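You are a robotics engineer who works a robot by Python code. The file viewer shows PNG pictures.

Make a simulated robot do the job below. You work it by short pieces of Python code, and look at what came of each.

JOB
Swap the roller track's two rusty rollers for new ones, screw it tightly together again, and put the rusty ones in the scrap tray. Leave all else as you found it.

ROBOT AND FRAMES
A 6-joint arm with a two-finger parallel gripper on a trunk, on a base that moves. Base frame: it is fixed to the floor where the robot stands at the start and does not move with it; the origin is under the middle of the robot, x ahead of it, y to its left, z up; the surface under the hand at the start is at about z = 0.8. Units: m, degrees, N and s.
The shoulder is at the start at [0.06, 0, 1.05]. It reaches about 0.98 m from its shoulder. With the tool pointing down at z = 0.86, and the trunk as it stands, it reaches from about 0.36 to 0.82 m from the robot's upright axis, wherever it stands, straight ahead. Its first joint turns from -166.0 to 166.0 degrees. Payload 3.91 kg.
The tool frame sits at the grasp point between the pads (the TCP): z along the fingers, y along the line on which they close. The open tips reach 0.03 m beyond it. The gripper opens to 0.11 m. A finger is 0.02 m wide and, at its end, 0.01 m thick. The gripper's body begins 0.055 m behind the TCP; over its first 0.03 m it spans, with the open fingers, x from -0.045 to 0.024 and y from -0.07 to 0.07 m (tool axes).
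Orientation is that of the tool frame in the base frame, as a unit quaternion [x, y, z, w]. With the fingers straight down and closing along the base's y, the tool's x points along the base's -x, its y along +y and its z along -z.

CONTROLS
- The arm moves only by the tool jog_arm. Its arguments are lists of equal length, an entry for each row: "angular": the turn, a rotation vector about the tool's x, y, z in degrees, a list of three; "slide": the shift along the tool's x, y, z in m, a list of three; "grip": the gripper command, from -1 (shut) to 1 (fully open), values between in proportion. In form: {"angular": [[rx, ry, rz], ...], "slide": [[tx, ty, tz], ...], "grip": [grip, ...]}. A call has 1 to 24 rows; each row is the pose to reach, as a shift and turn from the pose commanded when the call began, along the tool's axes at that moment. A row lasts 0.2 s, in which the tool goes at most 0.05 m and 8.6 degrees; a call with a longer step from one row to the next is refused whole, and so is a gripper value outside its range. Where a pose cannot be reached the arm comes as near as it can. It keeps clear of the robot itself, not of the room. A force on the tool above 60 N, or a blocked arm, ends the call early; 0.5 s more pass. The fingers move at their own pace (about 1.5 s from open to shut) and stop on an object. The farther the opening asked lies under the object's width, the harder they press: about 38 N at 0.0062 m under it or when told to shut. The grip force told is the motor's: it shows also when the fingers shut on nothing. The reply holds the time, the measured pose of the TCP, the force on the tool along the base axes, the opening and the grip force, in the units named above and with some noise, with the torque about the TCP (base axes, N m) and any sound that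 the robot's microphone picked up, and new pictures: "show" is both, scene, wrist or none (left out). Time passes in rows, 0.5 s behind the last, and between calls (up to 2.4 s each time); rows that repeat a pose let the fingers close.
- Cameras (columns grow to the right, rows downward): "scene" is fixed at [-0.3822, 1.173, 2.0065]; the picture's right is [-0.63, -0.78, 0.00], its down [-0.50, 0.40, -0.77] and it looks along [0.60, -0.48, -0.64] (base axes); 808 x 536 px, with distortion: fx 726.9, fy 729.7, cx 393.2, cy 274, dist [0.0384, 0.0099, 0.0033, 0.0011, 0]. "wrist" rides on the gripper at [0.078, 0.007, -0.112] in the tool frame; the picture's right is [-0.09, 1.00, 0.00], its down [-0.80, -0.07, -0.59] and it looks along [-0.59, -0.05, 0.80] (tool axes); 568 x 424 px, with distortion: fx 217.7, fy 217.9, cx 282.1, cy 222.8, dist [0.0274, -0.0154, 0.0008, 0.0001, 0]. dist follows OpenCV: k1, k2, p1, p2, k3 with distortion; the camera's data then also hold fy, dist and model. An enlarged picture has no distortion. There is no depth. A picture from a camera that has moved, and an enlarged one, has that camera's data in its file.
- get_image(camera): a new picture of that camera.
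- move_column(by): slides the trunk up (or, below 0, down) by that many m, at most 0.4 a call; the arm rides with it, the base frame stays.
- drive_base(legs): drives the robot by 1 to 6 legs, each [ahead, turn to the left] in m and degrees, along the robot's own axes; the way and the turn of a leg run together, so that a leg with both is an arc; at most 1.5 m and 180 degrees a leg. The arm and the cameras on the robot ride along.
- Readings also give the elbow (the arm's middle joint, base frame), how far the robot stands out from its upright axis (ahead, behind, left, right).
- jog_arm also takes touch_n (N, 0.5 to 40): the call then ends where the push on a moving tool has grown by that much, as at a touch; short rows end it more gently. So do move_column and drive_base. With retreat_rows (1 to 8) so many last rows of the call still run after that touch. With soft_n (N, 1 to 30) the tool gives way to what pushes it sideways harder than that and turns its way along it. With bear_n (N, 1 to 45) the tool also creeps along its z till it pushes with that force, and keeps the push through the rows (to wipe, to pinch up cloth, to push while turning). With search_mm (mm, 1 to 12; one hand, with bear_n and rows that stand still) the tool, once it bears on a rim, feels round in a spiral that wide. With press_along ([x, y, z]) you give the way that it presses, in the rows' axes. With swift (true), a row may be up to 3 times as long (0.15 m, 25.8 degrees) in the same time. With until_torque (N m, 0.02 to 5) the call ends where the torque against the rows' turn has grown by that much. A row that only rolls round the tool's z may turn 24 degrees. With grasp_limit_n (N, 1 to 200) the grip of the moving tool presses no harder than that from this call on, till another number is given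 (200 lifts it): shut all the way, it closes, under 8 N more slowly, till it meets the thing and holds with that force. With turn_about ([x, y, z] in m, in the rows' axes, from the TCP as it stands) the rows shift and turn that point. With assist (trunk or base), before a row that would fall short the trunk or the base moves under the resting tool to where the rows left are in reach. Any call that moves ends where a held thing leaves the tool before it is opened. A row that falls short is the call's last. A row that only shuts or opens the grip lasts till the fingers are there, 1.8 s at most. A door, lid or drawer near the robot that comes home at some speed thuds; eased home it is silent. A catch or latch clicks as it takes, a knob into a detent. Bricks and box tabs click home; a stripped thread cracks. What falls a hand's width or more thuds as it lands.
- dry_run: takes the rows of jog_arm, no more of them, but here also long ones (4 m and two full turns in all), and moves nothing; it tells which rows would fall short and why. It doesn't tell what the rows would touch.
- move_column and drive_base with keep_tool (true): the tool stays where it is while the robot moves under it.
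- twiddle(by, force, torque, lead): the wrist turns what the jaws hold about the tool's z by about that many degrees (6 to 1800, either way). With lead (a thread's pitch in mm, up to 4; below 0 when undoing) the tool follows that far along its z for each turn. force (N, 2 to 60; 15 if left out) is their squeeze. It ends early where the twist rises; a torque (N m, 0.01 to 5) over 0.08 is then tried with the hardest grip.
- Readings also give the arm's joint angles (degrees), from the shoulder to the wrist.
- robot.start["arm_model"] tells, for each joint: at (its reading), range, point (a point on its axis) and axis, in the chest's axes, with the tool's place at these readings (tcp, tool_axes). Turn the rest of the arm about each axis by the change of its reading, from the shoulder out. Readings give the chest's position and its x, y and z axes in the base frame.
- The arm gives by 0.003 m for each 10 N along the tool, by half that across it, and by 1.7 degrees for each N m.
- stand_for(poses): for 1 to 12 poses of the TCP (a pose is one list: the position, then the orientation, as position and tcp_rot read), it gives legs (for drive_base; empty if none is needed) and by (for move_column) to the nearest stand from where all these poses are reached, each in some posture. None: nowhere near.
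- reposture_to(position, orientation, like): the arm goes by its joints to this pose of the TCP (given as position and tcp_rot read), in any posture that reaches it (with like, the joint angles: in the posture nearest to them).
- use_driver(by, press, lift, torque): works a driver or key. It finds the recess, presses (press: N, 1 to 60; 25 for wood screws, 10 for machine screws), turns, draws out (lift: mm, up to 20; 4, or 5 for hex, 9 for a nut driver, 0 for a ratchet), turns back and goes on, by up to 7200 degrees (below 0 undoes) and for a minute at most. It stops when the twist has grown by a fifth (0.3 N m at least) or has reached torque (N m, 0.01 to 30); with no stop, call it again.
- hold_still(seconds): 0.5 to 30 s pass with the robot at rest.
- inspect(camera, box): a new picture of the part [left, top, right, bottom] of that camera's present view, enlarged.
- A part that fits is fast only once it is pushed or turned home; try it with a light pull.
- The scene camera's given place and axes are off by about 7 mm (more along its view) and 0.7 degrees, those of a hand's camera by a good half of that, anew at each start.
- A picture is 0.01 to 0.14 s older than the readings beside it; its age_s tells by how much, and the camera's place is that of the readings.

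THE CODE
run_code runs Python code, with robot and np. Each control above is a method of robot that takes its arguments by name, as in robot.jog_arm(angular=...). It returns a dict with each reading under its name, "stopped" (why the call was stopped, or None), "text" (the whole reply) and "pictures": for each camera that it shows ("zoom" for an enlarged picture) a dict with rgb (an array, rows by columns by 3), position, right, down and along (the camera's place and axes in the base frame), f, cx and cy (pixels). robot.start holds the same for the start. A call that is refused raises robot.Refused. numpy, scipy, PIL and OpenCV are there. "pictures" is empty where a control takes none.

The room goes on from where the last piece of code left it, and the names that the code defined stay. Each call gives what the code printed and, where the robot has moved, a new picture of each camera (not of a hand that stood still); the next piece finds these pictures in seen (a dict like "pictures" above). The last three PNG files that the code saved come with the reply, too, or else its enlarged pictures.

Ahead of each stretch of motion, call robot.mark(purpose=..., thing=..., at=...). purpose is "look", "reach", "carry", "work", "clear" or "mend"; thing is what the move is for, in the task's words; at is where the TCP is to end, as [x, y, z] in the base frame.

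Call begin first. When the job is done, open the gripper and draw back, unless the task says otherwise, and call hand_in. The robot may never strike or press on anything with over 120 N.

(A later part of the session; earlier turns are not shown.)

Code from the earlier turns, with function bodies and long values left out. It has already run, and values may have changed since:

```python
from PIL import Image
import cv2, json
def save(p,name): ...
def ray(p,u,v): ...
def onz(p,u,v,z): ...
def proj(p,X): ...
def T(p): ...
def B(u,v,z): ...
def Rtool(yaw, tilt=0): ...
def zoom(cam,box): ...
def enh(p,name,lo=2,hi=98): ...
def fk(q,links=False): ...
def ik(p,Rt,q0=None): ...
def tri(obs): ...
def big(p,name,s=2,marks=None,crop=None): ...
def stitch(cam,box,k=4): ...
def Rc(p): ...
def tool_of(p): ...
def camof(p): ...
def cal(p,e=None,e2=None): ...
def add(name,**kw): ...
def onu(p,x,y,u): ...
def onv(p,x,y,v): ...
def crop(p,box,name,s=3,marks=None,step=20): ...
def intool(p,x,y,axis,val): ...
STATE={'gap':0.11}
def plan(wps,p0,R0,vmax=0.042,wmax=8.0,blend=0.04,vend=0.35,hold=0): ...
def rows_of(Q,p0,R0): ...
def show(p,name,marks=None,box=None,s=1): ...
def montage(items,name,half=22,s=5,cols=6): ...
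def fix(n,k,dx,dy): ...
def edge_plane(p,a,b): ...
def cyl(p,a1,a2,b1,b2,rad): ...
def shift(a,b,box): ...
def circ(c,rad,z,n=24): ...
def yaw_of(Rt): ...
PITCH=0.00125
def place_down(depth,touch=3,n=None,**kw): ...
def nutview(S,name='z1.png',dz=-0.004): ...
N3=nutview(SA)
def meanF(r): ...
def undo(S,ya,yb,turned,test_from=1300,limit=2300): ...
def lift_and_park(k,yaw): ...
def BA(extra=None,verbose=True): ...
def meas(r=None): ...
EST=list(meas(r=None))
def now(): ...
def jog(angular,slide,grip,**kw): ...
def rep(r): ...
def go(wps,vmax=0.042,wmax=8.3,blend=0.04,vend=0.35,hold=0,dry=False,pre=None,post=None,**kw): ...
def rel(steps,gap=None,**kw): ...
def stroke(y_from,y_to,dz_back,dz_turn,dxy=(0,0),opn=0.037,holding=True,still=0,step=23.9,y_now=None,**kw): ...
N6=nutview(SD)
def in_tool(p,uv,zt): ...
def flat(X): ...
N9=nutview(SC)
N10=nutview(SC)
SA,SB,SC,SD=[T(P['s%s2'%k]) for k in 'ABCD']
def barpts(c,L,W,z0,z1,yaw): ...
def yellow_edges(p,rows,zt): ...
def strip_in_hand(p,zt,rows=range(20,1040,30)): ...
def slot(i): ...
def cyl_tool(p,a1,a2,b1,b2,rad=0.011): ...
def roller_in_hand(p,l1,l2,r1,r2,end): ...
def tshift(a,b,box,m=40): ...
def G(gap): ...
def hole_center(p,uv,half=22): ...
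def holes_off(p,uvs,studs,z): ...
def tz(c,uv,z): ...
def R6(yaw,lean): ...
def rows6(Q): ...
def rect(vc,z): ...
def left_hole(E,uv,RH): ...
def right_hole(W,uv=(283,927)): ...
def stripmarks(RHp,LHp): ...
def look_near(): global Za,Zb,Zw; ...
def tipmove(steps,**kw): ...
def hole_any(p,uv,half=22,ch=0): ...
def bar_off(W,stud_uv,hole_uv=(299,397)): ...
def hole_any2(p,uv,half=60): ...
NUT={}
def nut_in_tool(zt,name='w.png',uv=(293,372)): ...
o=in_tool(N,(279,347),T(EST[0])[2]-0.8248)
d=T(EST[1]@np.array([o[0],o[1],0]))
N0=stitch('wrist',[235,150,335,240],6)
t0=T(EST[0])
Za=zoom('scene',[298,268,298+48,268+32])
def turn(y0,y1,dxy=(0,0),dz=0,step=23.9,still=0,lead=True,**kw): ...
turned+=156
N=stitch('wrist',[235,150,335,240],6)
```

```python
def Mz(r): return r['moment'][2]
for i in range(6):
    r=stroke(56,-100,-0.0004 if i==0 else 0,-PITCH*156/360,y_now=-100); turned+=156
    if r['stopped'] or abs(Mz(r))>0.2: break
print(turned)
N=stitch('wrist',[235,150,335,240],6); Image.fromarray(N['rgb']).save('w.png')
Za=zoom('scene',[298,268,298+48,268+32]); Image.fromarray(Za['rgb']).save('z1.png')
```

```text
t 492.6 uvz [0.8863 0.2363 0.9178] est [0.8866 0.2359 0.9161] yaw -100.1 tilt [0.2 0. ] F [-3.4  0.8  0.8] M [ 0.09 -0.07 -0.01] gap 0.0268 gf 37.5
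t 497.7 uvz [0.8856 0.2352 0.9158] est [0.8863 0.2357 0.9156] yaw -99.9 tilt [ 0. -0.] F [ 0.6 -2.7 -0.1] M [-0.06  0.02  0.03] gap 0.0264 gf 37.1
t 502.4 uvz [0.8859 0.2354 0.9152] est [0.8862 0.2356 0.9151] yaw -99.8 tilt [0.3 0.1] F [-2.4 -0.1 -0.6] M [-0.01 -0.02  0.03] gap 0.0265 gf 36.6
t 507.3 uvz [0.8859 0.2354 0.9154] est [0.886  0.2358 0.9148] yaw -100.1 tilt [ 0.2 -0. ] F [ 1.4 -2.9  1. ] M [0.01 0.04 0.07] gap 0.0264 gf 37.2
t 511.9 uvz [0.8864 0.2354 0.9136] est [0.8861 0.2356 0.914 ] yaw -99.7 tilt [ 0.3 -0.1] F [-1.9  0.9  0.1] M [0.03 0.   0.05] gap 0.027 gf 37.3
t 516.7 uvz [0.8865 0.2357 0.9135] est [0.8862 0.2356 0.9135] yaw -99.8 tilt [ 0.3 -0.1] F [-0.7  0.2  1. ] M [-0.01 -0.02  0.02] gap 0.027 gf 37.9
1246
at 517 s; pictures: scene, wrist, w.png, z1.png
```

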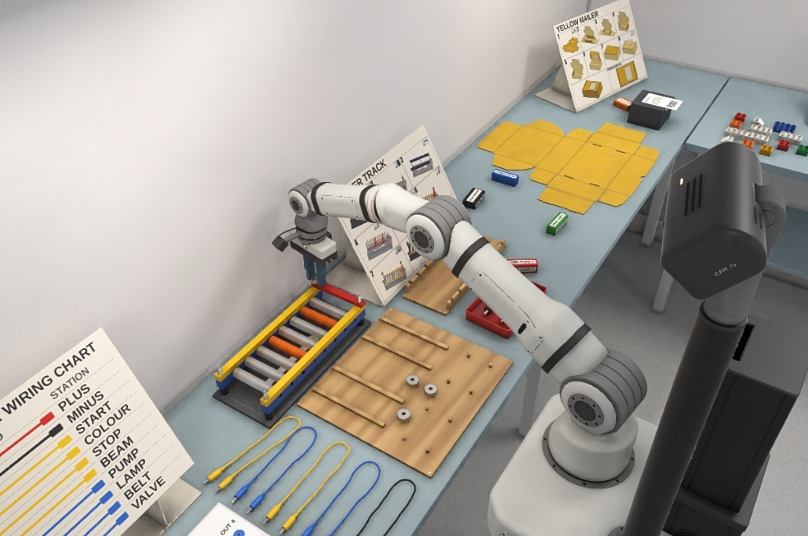

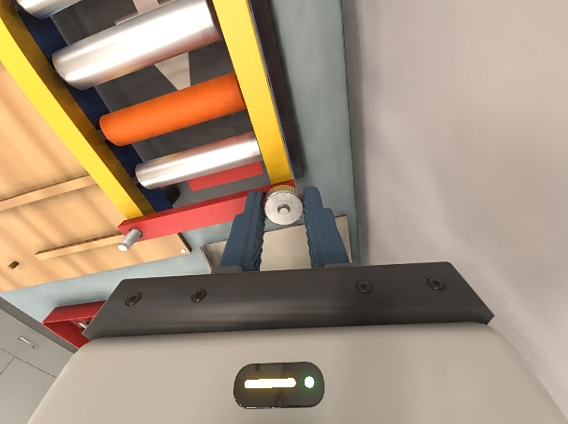

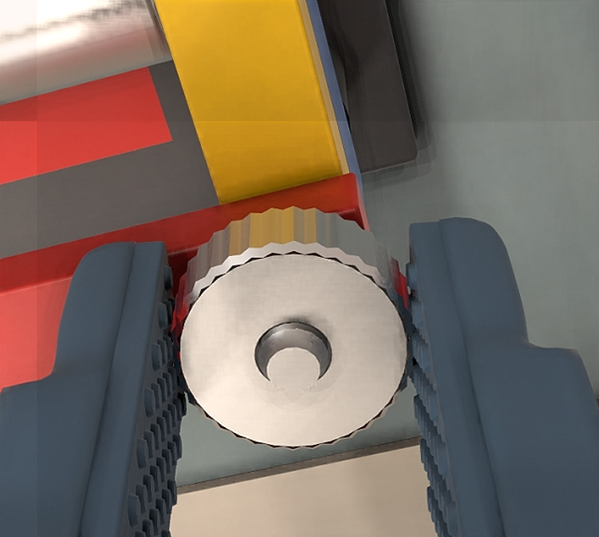

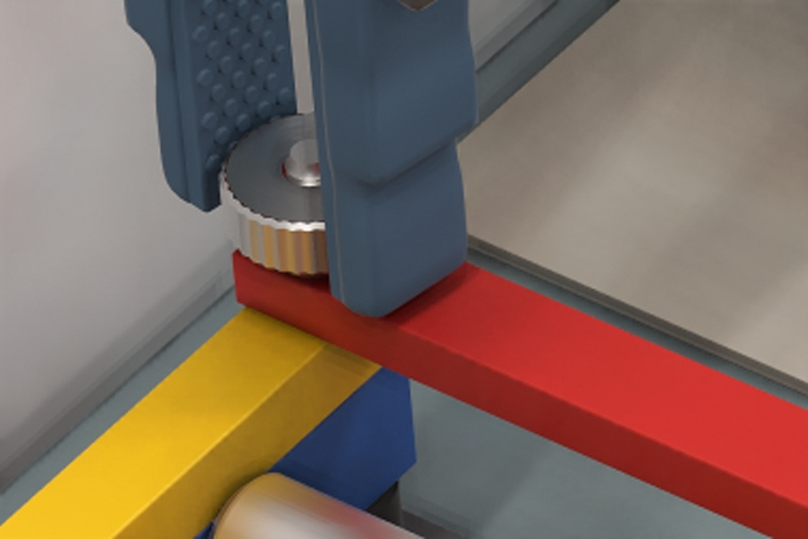

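```python
def regrip(y_now,y_from,dz=0,dxy=(0,0),opn=0.037):
    n=int(np.ceil(abs(y_from-y_now)/23.9))
    st=[(0,0,0,0,opn)]+[(dxy[0]*s,dxy[1]*s,dz*s,(y_from-y_now)*s,opn) for s in np.linspace(0,1,n+1)[1:]]+[(dxy[0],dxy[1],dz,y_from-y_now,0.020)]
    return rel(st)
for i in range(3):
    regrip(yaw_of(EST[1]),56)
    r=turn(56,-100,step=13,until_torque=0.45)
    y=yaw_of(STATE['meas'][1]); turned+=56-y; print('turned',turned)
    if r['stopped']: break
print(r['text'])
N=stitch('wrist',[235,150,335,240],6); Image.fromarray(N['rgb']).save('w.png')
Za=zoom('scene',[298,268,298+48,268+32]); Image.fromarray(Za['rgb']).save('z1.png')
```

```text
t 519.4 uvz [0.886  0.2363 0.9139] est [0.8862 0.2358 0.9136] yaw 56.1 tilt [0.1 0.3] F [ 0.6  0.5 -0.7] M [0.05 0.03 0.01] gap 0.0266 gf 25.8
t 522.2 uvz [0.8858 0.235  0.9135] est [0.8859 0.2358 0.9132] yaw -100.0 tilt [0. 0.] F [ 1.9 -2.6  0.5] M [0.04 0.07 0.05] gap 0.0262 gf 37.4
turned 1402.0307712824572
t 525.6 uvz [0.8864 0.2345 0.9145] est [0.886  0.2354 0.9136] yaw 56.1 tilt [0.2 0.2] F [-0.3  0.9  0.5] M [-0.01 -0.05  0.01] gap 0.0261 gf 37.1
t 528.5 uvz [0.8858 0.2356 0.9135] est [0.886  0.2355 0.9132] yaw -99.9 tilt [0. 0.] F [-1.4 -0.3  0.3] M [ 0.03 -0.01  0.21] gap 0.0262 gf 37.2
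turned 1557.8821532459242
t 531.6 uvz [0.8866 0.2345 0.9127] est [0.8862 0.2352 0.913 ] yaw 56.1 tilt [-0.  -0.1] F [ 1.9 -0.6  0.2] M [-0.05 -0.06  0.01] gap 0.0269 gf 24.5
t 535.2 uvz [0.8864 0.2353 0.9134] est [0.8864 0.2353 0.9134] yaw -30.8 tilt [ 0.1 -0. ] F [ 0.1 -0.1  0.5] M [-0.03  0.05 -0.02] gap 0.0262 gf 36.1 STOP stopped in row 8: the torque grew by the amount asked; the commanded p
turned 1644.6585871607283
time: 535.2
position: [0.7703, 0.4983, 0.9126]
tcp_rot: [0.111, 0.994, 0.001, 0.0]
ft_force: [0.1, -0.1, 0.5]
moment: [-0.04, 0.04, -0.02]
finger_gap: 0.0262
gripper_force: 36.1
joint angles: [8.6, 60.7, 0.0, 50.0, 0.1, 69.4, 22.1]
elbow: [0.4154, 0.4366, 1.213]
joints allow a turn about the tool's z of: [150.0, -190.0]
trunk travel left (down, up): [-0.475, 0.135]
robot x, y, heading: [-0.0048, 0.3596, 18.0]
stands out: [0.828, 0.26, 0.263, 0.263]
chest position: [-0.0039, 0.3599, 1.0495]
chest axes: [[0.951, 0.3093, -0.0002], [-0.3093, 0.951, 0.0], [0.0001, 0.0001, 1.0]]
stopped in row 8: the torque grew by the amount asked; the commanded pose is now the measured one
at 535 s; pictures: scene, wrist, w.png, z1.png
```

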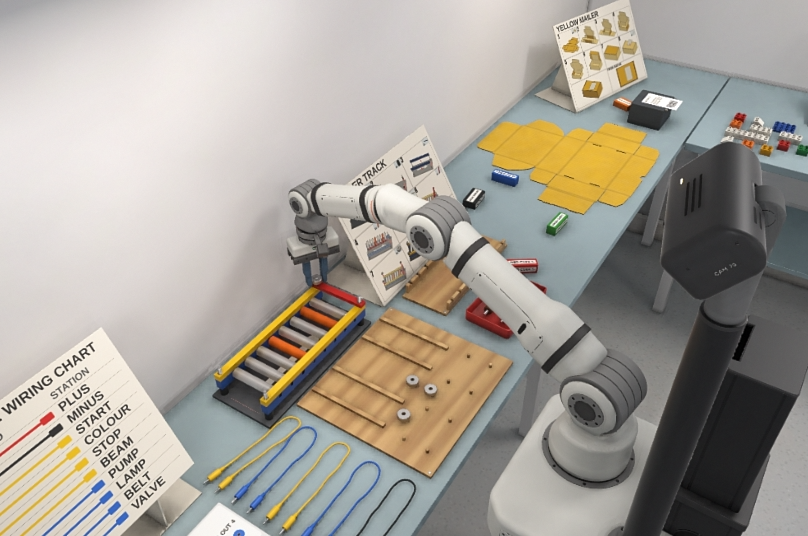

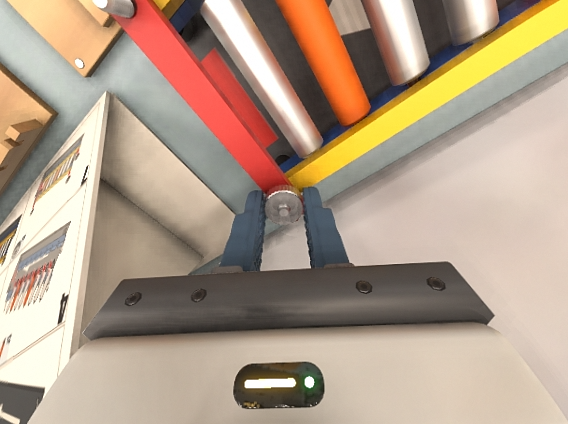

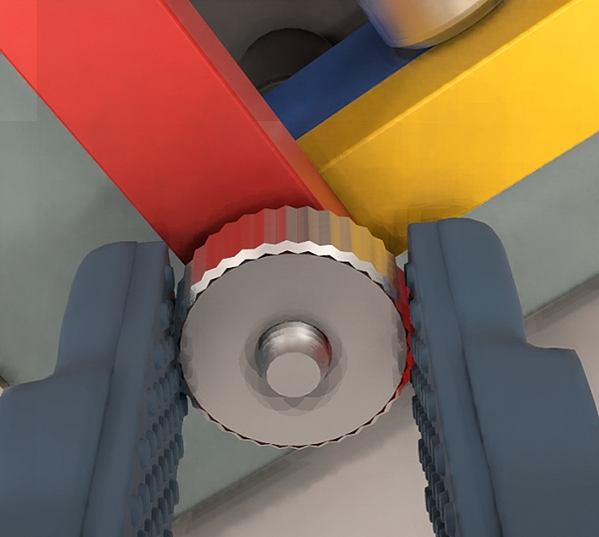

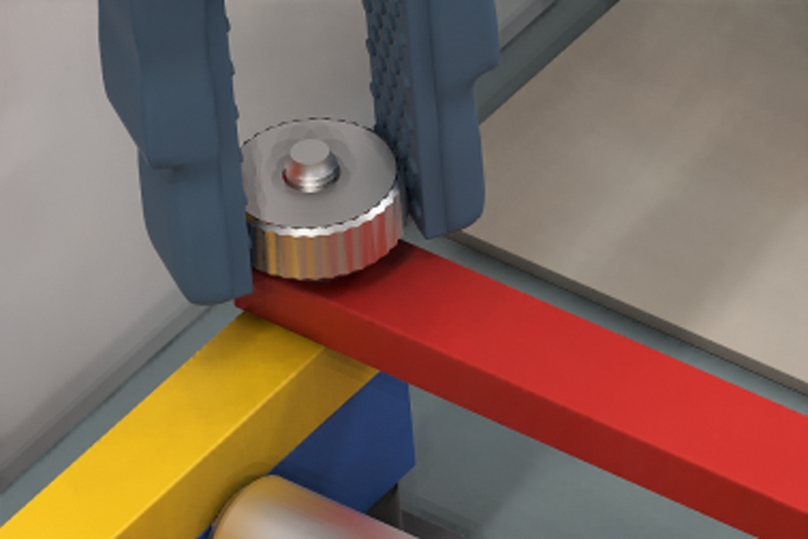

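```python
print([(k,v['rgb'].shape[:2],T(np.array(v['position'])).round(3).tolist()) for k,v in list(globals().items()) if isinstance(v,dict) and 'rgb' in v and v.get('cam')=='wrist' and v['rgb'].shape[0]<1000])
Nb=N
y0=yaw_of(EST[1])
r=turn(y0,y0-20,step=5,still=2,until_torque=0.85)
print(r['text'])
N=stitch('wrist',[235,150,335,240],6); Image.fromarray(np.hstack([Nb['rgb'],N['rgb']])).save('w.png')
```

```text
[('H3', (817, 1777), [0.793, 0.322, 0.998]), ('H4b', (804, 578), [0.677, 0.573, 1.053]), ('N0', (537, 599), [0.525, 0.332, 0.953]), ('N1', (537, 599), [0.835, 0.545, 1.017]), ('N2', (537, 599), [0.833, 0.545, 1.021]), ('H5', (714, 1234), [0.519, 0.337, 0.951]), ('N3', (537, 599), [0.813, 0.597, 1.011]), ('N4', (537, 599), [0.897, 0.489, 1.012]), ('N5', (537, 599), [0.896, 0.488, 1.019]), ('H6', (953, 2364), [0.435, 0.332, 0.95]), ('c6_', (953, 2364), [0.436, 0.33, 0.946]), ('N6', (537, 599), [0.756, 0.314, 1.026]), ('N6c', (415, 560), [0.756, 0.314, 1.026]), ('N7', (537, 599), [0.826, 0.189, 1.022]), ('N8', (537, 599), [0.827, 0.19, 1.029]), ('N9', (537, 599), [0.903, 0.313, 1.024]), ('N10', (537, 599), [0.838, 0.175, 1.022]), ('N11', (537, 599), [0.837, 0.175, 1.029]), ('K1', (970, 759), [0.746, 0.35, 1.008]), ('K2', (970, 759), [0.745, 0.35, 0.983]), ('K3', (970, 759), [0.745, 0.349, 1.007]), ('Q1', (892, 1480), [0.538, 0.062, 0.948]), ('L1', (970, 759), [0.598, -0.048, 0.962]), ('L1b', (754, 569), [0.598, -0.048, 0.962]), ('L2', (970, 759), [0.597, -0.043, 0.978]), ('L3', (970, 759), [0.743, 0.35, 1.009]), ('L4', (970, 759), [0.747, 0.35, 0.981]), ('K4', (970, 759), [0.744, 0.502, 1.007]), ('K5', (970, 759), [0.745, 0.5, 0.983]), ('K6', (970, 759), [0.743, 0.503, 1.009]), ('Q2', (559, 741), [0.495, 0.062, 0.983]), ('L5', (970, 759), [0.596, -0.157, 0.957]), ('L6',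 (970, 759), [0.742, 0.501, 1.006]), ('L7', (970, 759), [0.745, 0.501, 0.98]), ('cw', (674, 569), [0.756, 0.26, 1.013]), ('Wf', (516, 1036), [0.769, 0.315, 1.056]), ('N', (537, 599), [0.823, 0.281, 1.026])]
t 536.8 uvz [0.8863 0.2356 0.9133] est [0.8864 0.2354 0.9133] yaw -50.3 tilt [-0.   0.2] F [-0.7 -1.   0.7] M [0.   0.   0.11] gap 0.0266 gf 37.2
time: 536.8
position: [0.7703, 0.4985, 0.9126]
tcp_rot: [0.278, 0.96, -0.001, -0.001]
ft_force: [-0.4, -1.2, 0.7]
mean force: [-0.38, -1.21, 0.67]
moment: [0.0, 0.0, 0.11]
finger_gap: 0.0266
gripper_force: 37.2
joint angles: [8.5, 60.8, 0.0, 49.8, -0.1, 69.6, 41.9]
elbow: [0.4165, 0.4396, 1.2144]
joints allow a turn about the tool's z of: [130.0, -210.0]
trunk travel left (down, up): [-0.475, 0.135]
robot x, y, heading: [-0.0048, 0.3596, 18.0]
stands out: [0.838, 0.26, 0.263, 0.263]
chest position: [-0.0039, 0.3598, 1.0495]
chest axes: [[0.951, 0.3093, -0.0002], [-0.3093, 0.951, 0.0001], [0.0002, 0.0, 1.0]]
at 537 s; pictures: scene, wrist, w.png
```

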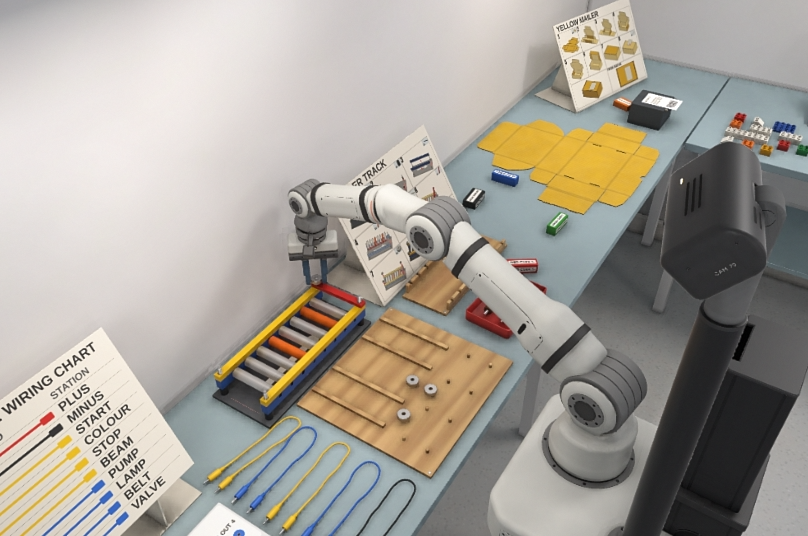

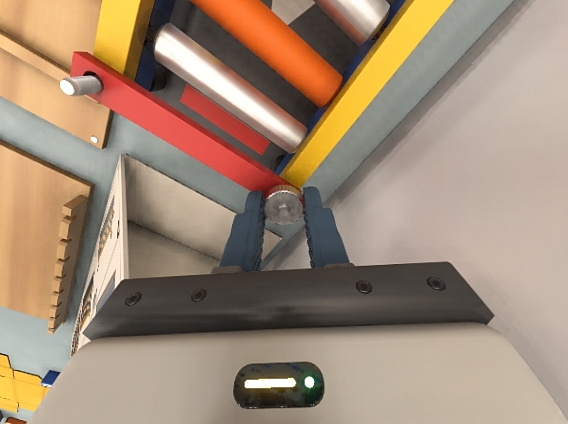

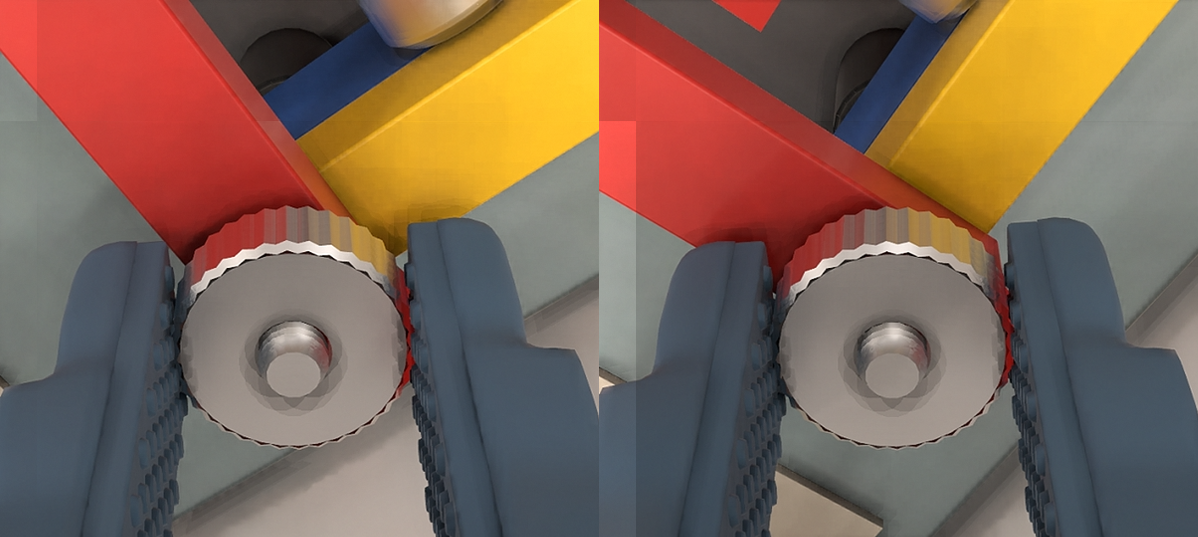

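```python
def cr(P,k=2): return cv2.resize(P['rgb'][200:470,160:430],None,fx=k*0.75,fy=k*0.75,interpolation=cv2.INTER_CUBIC)
Image.fromarray(np.vstack([np.hstack([cr(N9),cr(N6),cr(N3)]),np.hstack([cr(N10),cr(Nb),cr(N)])])).save('w.png')
```

```text
at 537 s; pictures: w.png
```

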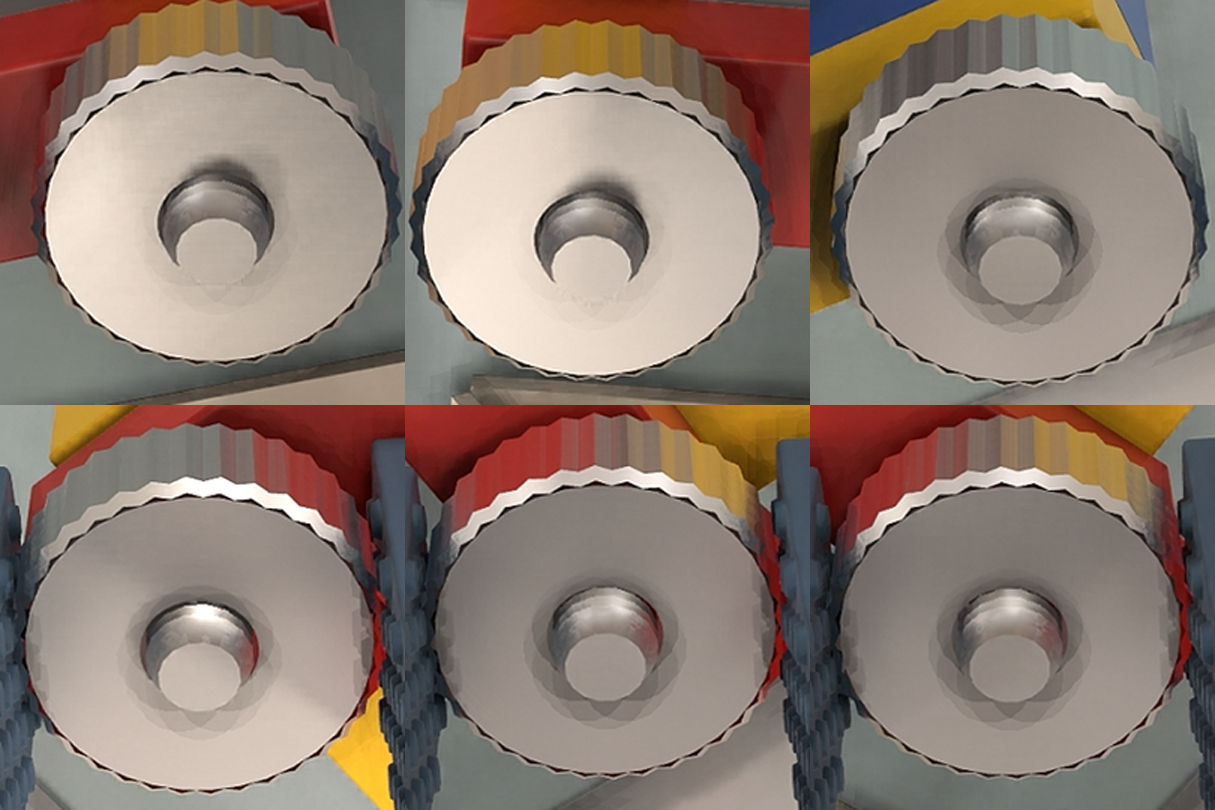

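```python
Nb=N; y0=yaw_of(STATE['meas'][1])
r=turn(y0,y0-13.5,step=6.75,until_torque=0.85,lead=False)
print('hand turned',y0-yaw_of(STATE['meas'][1]))
N=stitch('wrist',[235,150,335,240],6)
def teeth(P,c=(293,354)):
    """phase of the knurl on the chamfer ring, in the tool frame"""
    cp=cal(P); pt,Rt=tool_of(P); o=in_tool(P,c,0.0155); th=np.radians(np.arange(-50,50.01,0.25)); g=P['rgb'].astype('float32').mean(2); prof=[]
    for rad,dz in ((0.0138,0.0008),(0.0140,0.001),(0.0136,0.0006)):
        X=pt+(Rt@np.c_[o[0]+rad*np.cos(th),o[1]+rad*np.sin(th),np.full(len(th),0.0155+dz)].T).T
        uv=proj(cp,X).astype('float32'); prof.append(cv2.remap(g,uv[:,0][None],uv[:,1][None],cv2.INTER_LINEAR)[0])
    f=np.mean(prof,0); from scipy.ndimage import gaussian_filter1d as gf_; f=(f-gf_(f,24))*np.hanning(len(f))
    ns=np.arange(28,52); A=[np.sum(f*np.exp(-1j*n*th)) for n in ns]; k=np.argmax(np.abs(A))
    return ns[k],np.degrees(-np.angle(A[list(ns).index(40)]))/40
print(teeth(Nb),teeth(N))
Image.fromarray(np.hstack([cr(Nb,3),cr(N,3)])).save('w.png')
```

```text
t 537.6 uvz [0.8865 0.2348 0.9128] est [0.8864 0.2352 0.9132] yaw -63.4 tilt [ 0.2 -0.1] F [-0.   0.9  0.6] M [-0.04  0.07  0.42] gap 0.0266 gf 37.9
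hand turned 13.124665119202099
(np.int64(36), np.float64(1.738686730268459)) (np.int64(33), np.float64(2.380607896886396))
at 538 s; pictures: scene, wrist, w.png
```

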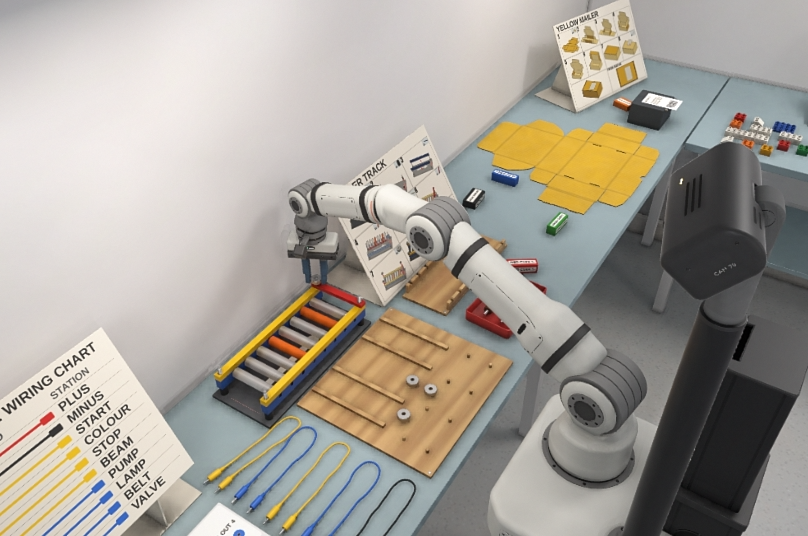

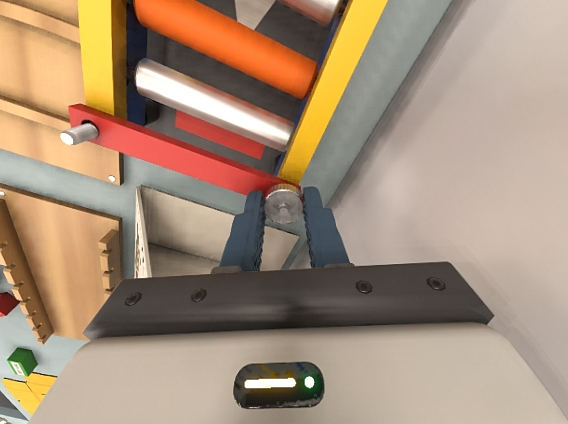

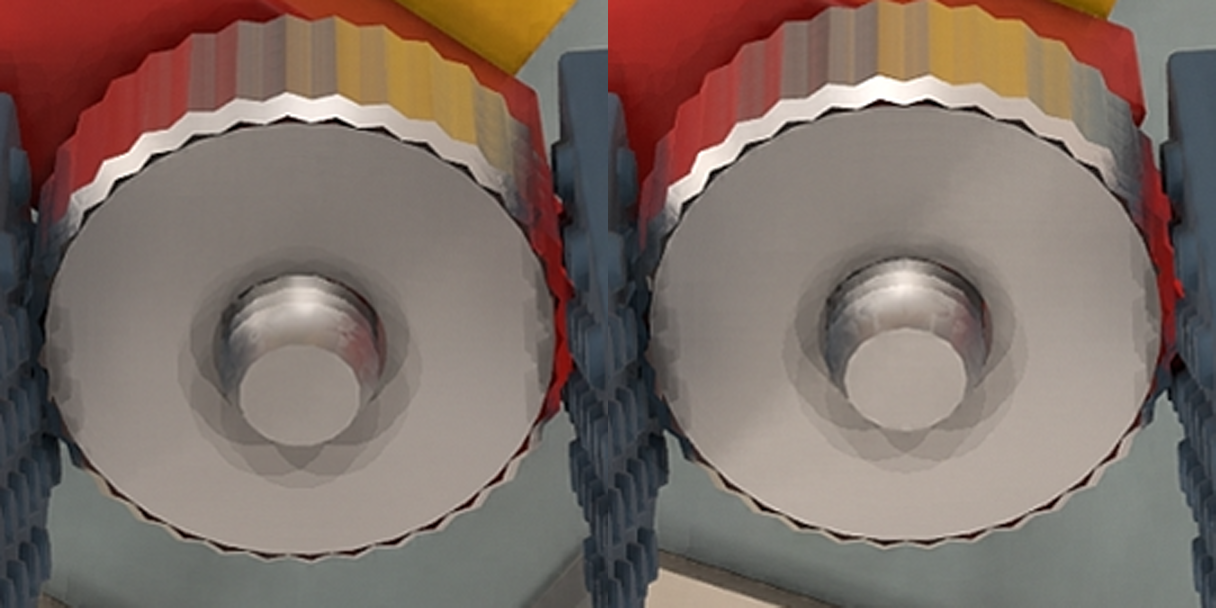

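```python
def fetch(k,yaw=0,ztop=0.955):
    q=np.array([NUT[k][0],NUT[k][1],0.8402])
    robot.mark(purpose='reach',thing='nut for stud '+k,at=B(*q).tolist())
    t0=T(EST[0]); y0=yaw_of(EST[1]); e=(t0-q)[:2]; e/=np.linalg.norm(e)
    r=go([(t0[0],t0[1],ztop,y0+np.clip(yaw-y0,-8,8),0.038),(q[0]+0.012*e[0],q[1]+0.012*e[1],0.925,yaw,0.04),(q[0],q[1],0.89,yaw,0.04),(q[0],q[1],q[2],yaw,0.04)],pre=0.038 if STATE['gap']<0.03 else None,blend=[0.015,0.04,0.015],vend=0.25,vmax=0.042,hold=1)
    N=stitch('wrist',[235,150,335,240],6); Image.fromarray(N['rgb']).save('w.png'); return N
N=fetch('A')
Za=zoom('scene',[298,268,298+67,268+44]); Image.fromarray(Za['rgb']).save('z1.png')
```

```text
t 541.4 uvz [0.5152 0.3271 0.8415] est [0.5148 0.3268 0.8411] yaw -0.1 tilt [-0.  0.] F [0.2 0.8 0. ] M [-0.04 -0.01 -0.01] gap 0.0397 gf 0.0
at 541 s; pictures: scene, wrist, w.png, z1.png
```

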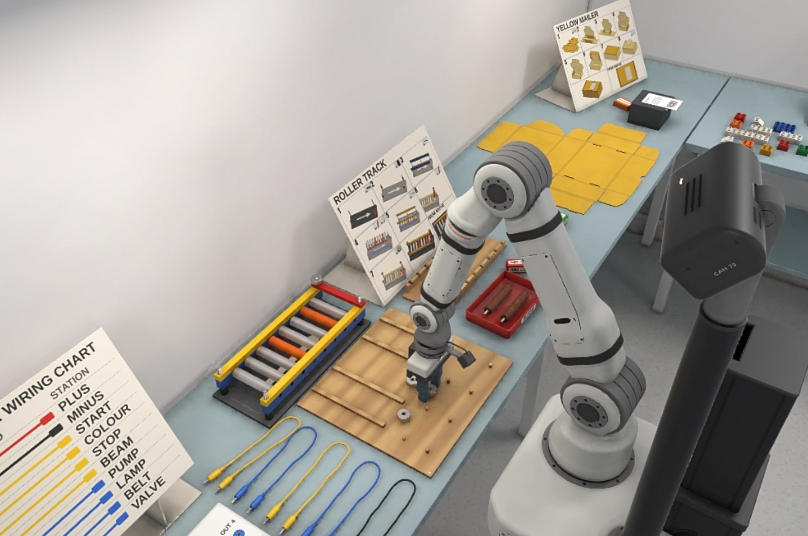

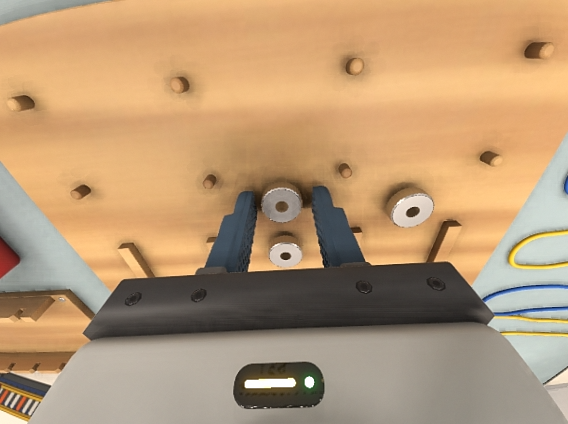

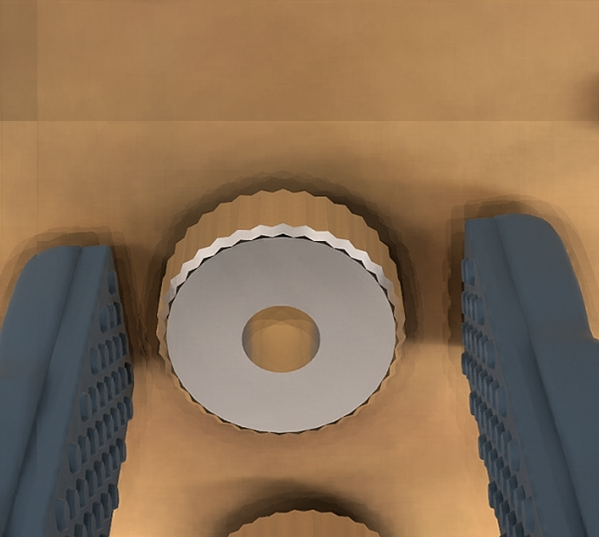

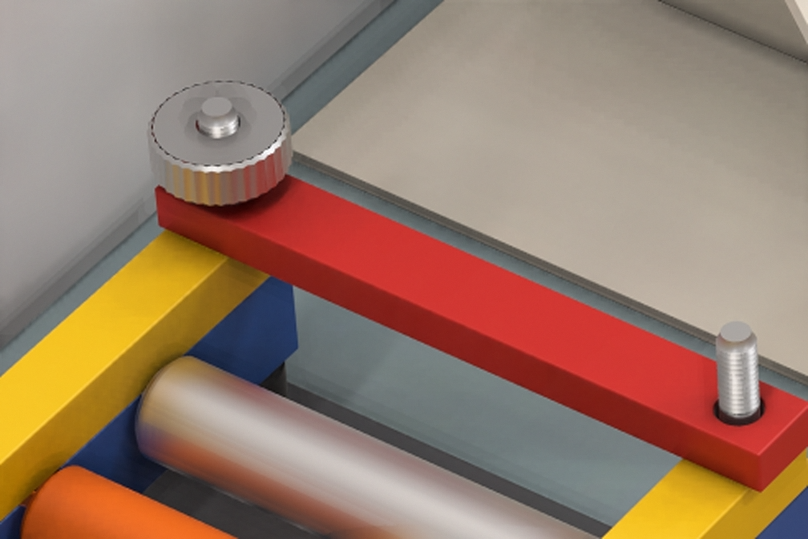

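```python
def take(N,uv,k,S,yaw,ztop):
    o=in_tool(N,uv,T(EST[0])[2]-0.8248); d=T(EST[1]@np.array([o[0],o[1],0])); dz=0.8403-T(EST[0])[2]; print(d*1e3,dz)
    rel([(d[0],d[1],dz),(d[0],d[1],dz,0,0.020)])
    robot.mark(purpose='carry',thing='nut for stud '+k,at=B(S[0],S[1],S[2]+0.0168).tolist())
    t0=T(EST[0]); y0=yaw_of(EST[1]); m=t0+(S-t0)*0.4
    r=go([(t0[0],t0[1],0.915,y0+(yaw-y0)*0.12,0.02),(m[0],m[1],ztop,y0+(yaw-y0)*0.45,0.02),(S[0],S[1],ztop,y0+(yaw-y0)*0.95,0.02),(S[0],S[1],S[2]+0.036,yaw,0.02)],blend=[0.03,0.04,0.015],vend=0.25,vmax=0.036,hold=1)
    return r
def hover_view(S,box):
    N=stitch('wrist',[235,150,335,240],6)
    show(cal(N),'w.png',np.vstack([circ(S,0.004,S[2]-0.0183),[B(*S)]]))
    Za=zoom('scene',box); show(cal(Za),'z1.png',np.vstack([circ(S,0.014,T(EST[0])[2]-0.0155),[B(*S)]])); return N
r=take(N,(281,339),'A',SA,103,0.952)
N=hover_view(SA,[194,348,194+48,348+32])
```

```text
[-1.1274 -1.202   0.0002] -0.0007508606406019247
t 542.8 uvz [0.5151 0.3266 0.8418] est [0.5141 0.3259 0.8408] yaw -0.1 tilt [ 0. -0.] F [-0.3  0.2 -0.1] M [-0.01  0.03  0.  ] gap 0.0261 gf 37.6
t 546.7 uvz [0.8848 0.5665 0.9231] est [0.8842 0.5662 0.9245] yaw 103.0 tilt [0.1 0.2] F [-0.2 -0.7 -0.7] M [0.02 0.03 0.  ] gap 0.0261 gf 37.3
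at 547 s; pictures: scene, wrist, w.png, z1.png
```

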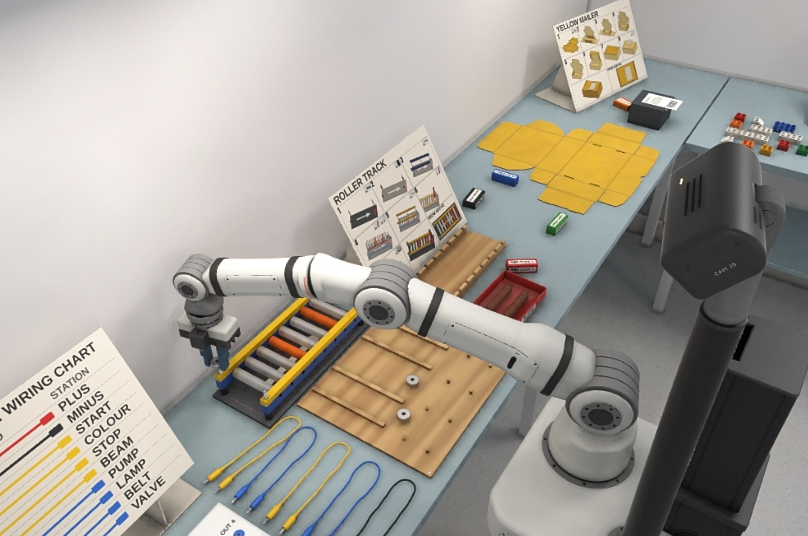

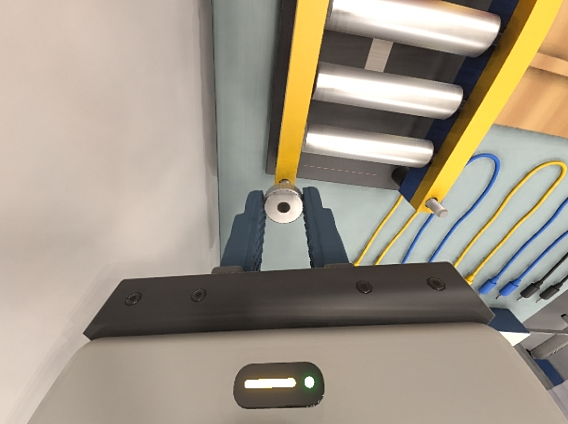

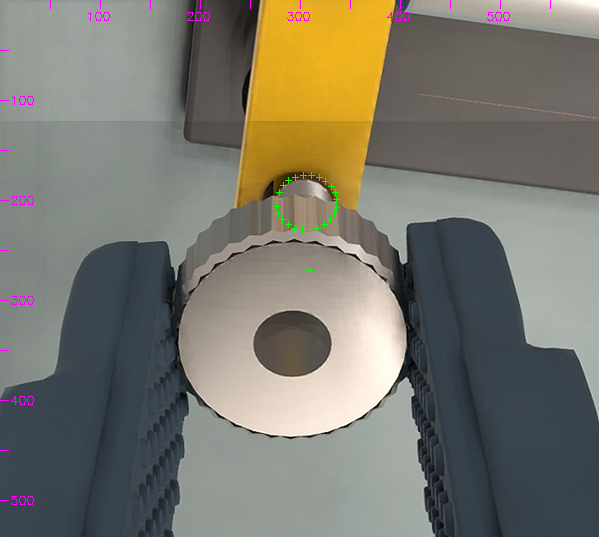

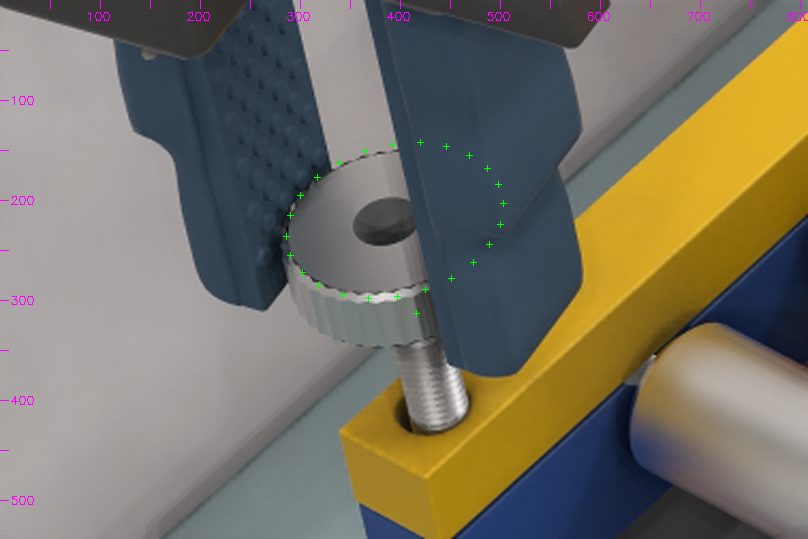

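```python
def nut_off(N,uv,S,zt=0.016):
    pt,Rt=tool_of(N); o=in_tool(N,uv,zt); return (T(pt+Rt@o)-S)[:2],o
off,o=nut_off(N,(292,343),SA,0.0165); print(off*1e3,o*1e3,T(tool_of(N)[0]))
cc=np.clip(-off,-0.002,0.002)*0.8
r=rel([(cc[0],cc[1],0)]+[(cc[0],cc[1],-z) for z in (0.002,0.004,0.006,0.008,0.011,0.013,0.015,0.017,0.019,0.021)],touch_n=4)
N=stitch('wrist',[235,150,335,240],6); Image.fromarray(N['rgb']).save('w.png')
Za=zoom('scene',[196,352,196+48,352+32]); Image.fromarray(Za['rgb']).save('z1.png')
```

```text
[2.0962 1.0325] [ 0.3474 -0.0275 16.5   ] [0.8852 0.5669 0.9232]
t 548.3 uvz [0.8814 0.5656 0.9214] est [0.8814 0.5656 0.9214] yaw 103.0 tilt [-0.   0.2] F [-0.6 -1.1  0.1] M [ 0.   -0.02  0.01] gap 0.0261 gf 36.8 STOP stopped in row 5: the force on the tool changed by as much as was aske
at 548 s; pictures: scene, wrist, w.png, z1.png
```

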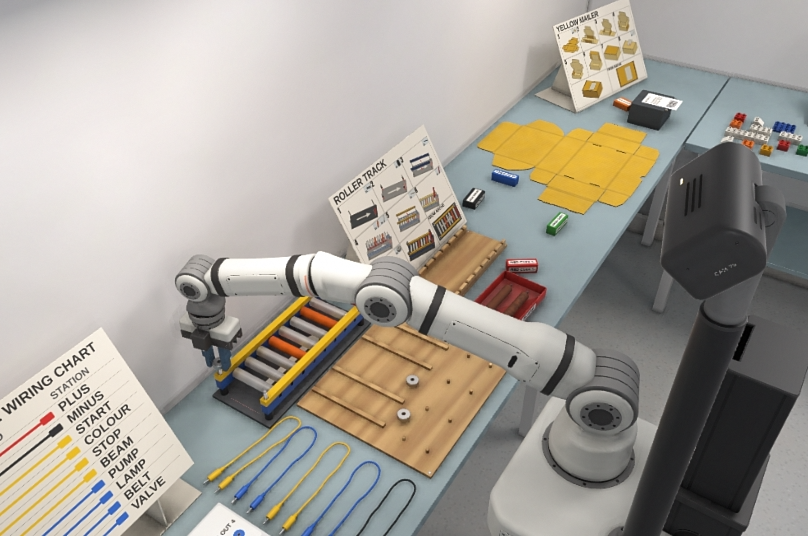

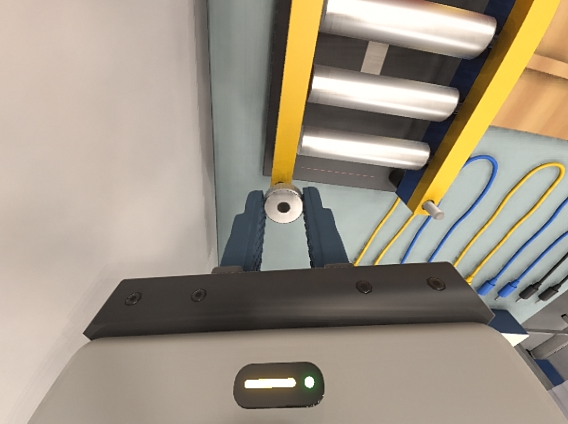

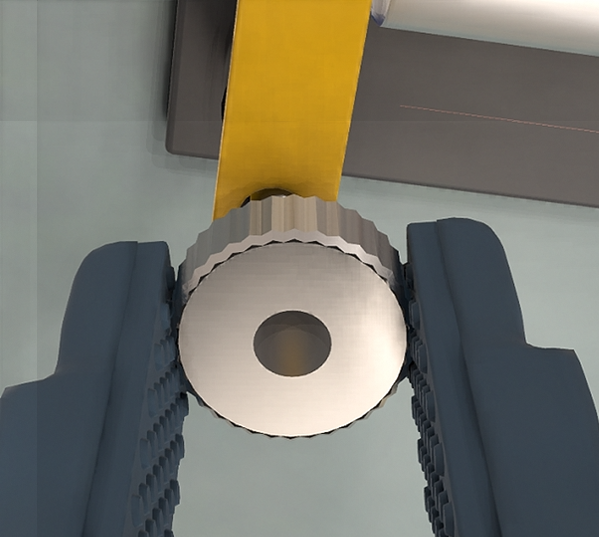

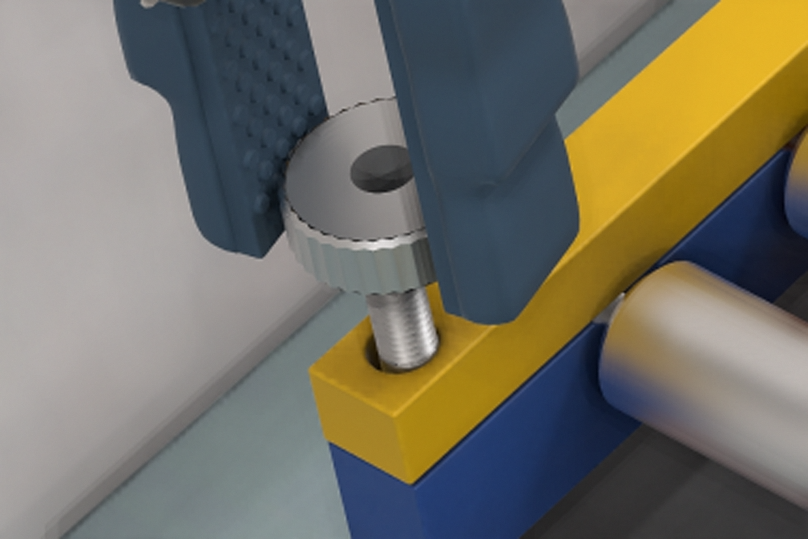

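```python
cc=np.array([0.0009,0.0017])
r=rel([(*(cc*0.4),-0.0003),(*(cc*0.8),-0.0006),(*(cc*1.1),-0.0009),(*cc,-0.002)]+[(*cc,-z) for z in (0.004,0.007,0.010,0.012,0.014,0.016,0.018)],touch_n=6)
N=stitch('wrist',[235,150,335,240],6); Image.fromarray(N['rgb']).save('w.png')
Za=zoom('scene',[196,352,196+48,352+32]); Image.fromarray(Za['rgb']).save('z1.png')
```

```text
t 551.3 uvz [0.8827 0.5668 0.9082] est [0.8827 0.5668 0.9082] yaw 103.1 tilt [0.  0.1] F [-0.6  0.5 -0.4] M [-0.03 -0.01  0.  ] gap 0.0261 gf 37.5 STOP stopped in row 11: the force on the tool changed by as much as was ask
at 551 s; pictures: scene, wrist, w.png, z1.png
```

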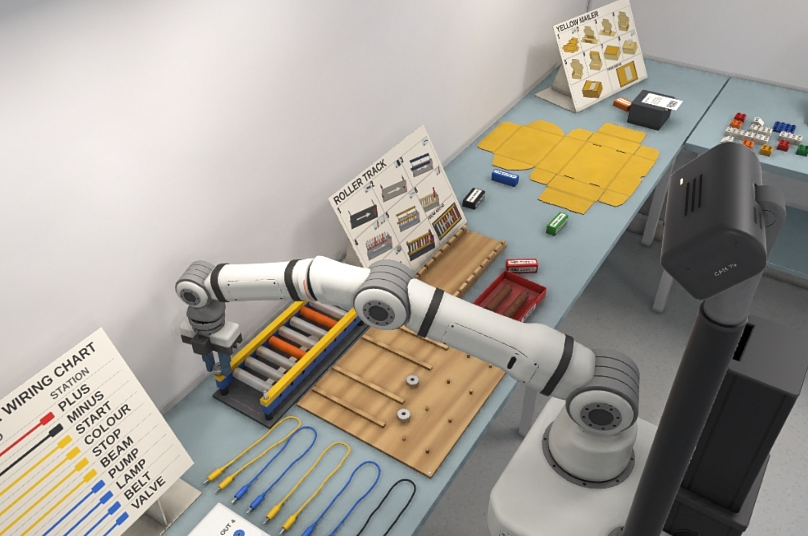

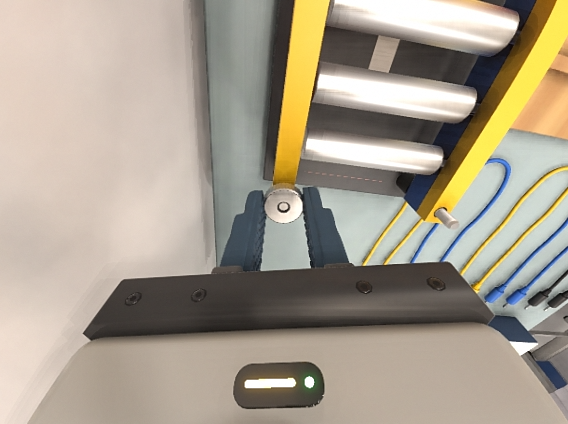

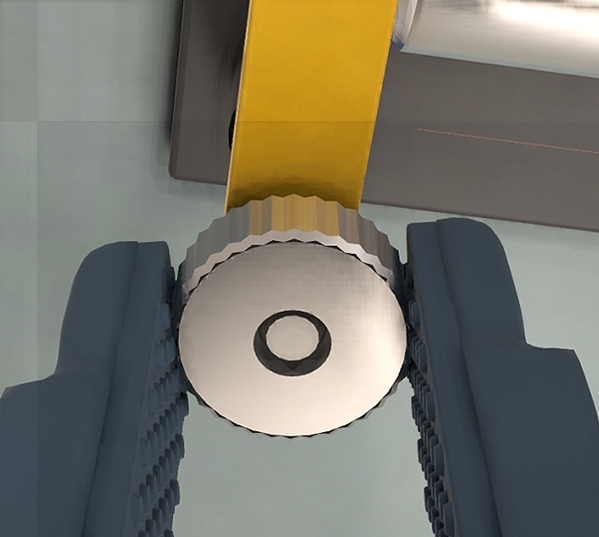

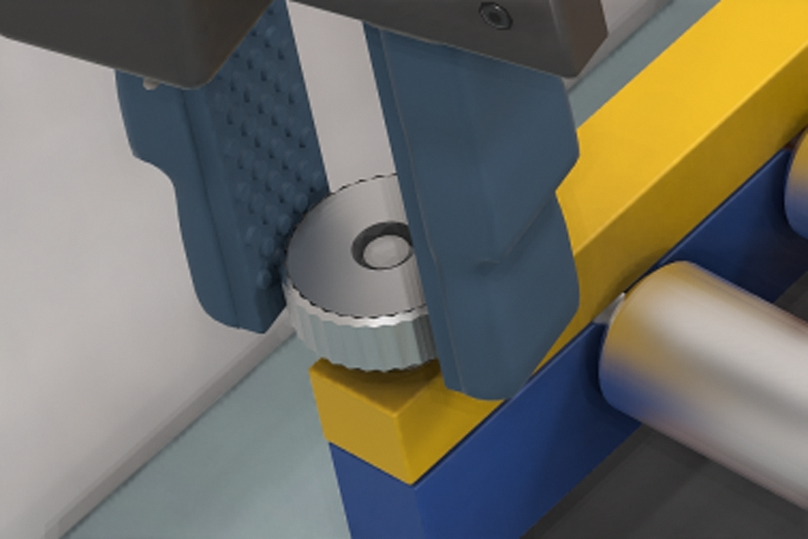

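```python
robot.mark(purpose='work',thing='nut on stud A',at=B(SA[0],SA[1],0.9035).tolist())
r=turn(103.1,-100,dxy=(0,-0.0002),dz=-0.0004,step=21); turned=203
N=stitch('wrist',[235,150,335,240],6); Image.fromarray(N['rgb']).save('w0.png')
for i in range(6):
    if r['stopped'] or abs(Mz(r))>0.2 or np.linalg.norm(r['ft_force'])>12: break
    r=stroke(105,-100,-0.0006 if i==0 else 0,-PITCH*205/360,y_now=-100); turned+=205
print(turned)
N=stitch('wrist',[235,150,335,240],6); Image.fromarray(N['rgb']).save('w.png')
Za=zoom('scene',[196,352,196+48,352+32]); Image.fromarray(Za['rgb']).save('z1.png')
```

```text
t 553.7 uvz [0.883  0.5645 0.9075] est [0.8828 0.5661 0.9069] yaw -100.5 tilt [-0.3  0. ] F [-0.6 -1.8  3.1] M [-0.05  0.01  0.01] gap 0.0261 gf 37.1
t 559.2 uvz [0.8824 0.5667 0.9055] est [0.8827 0.5663 0.9056] yaw -100.6 tilt [-0.1  0.2] F [ 1.5 -1.9  1.5] M [0.08 0.04 0.01] gap 0.0264 gf 37.1
t 564.5 uvz [0.8817 0.5652 0.9051] est [0.8824 0.5664 0.9048] yaw -100.5 tilt [-0.3 -0.1] F [-0.9 -5.9  2.1] M [-0.03 -0.    0.02] gap 0.0267 gf 38.1
t 570.4 uvz [0.8824 0.5655 0.9032] est [0.8824 0.5663 0.9037] yaw -100.5 tilt [-0.1 -0.1] F [ 0.9 -2.8  1. ] M [ 0.01 -0.01  0.04] gap 0.0268 gf 37.7
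t 575.9 uvz [0.8815 0.566  0.9041] est [0.8818 0.5662 0.9031] yaw -100.5 tilt [-0.  -0.1] F [3.5 0.  2.3] M [0.01 0.1  0.02] gap 0.0268 gf 37.6
t 581.6 uvz [0.883  0.564  0.9033] est [0.8823 0.5659 0.9025] yaw -100.5 tilt [-0.2  0. ] F [-1.3 -5.2  1.8] M [-0.06 -0.04  0.01] gap 0.0267 gf 37.1
t 587.6 uvz [0.8821 0.5653 0.9012] est [0.8821 0.566  0.9015] yaw -100.2 tilt [-0.3  0. ] F [ 2.5 -3.6  1.1] M [ 0.01 -0.    0.07] gap 0.0263 gf 36.7
1433
at 588 s; pictures: scene, wrist, w0.png, w.png, z1.png
```

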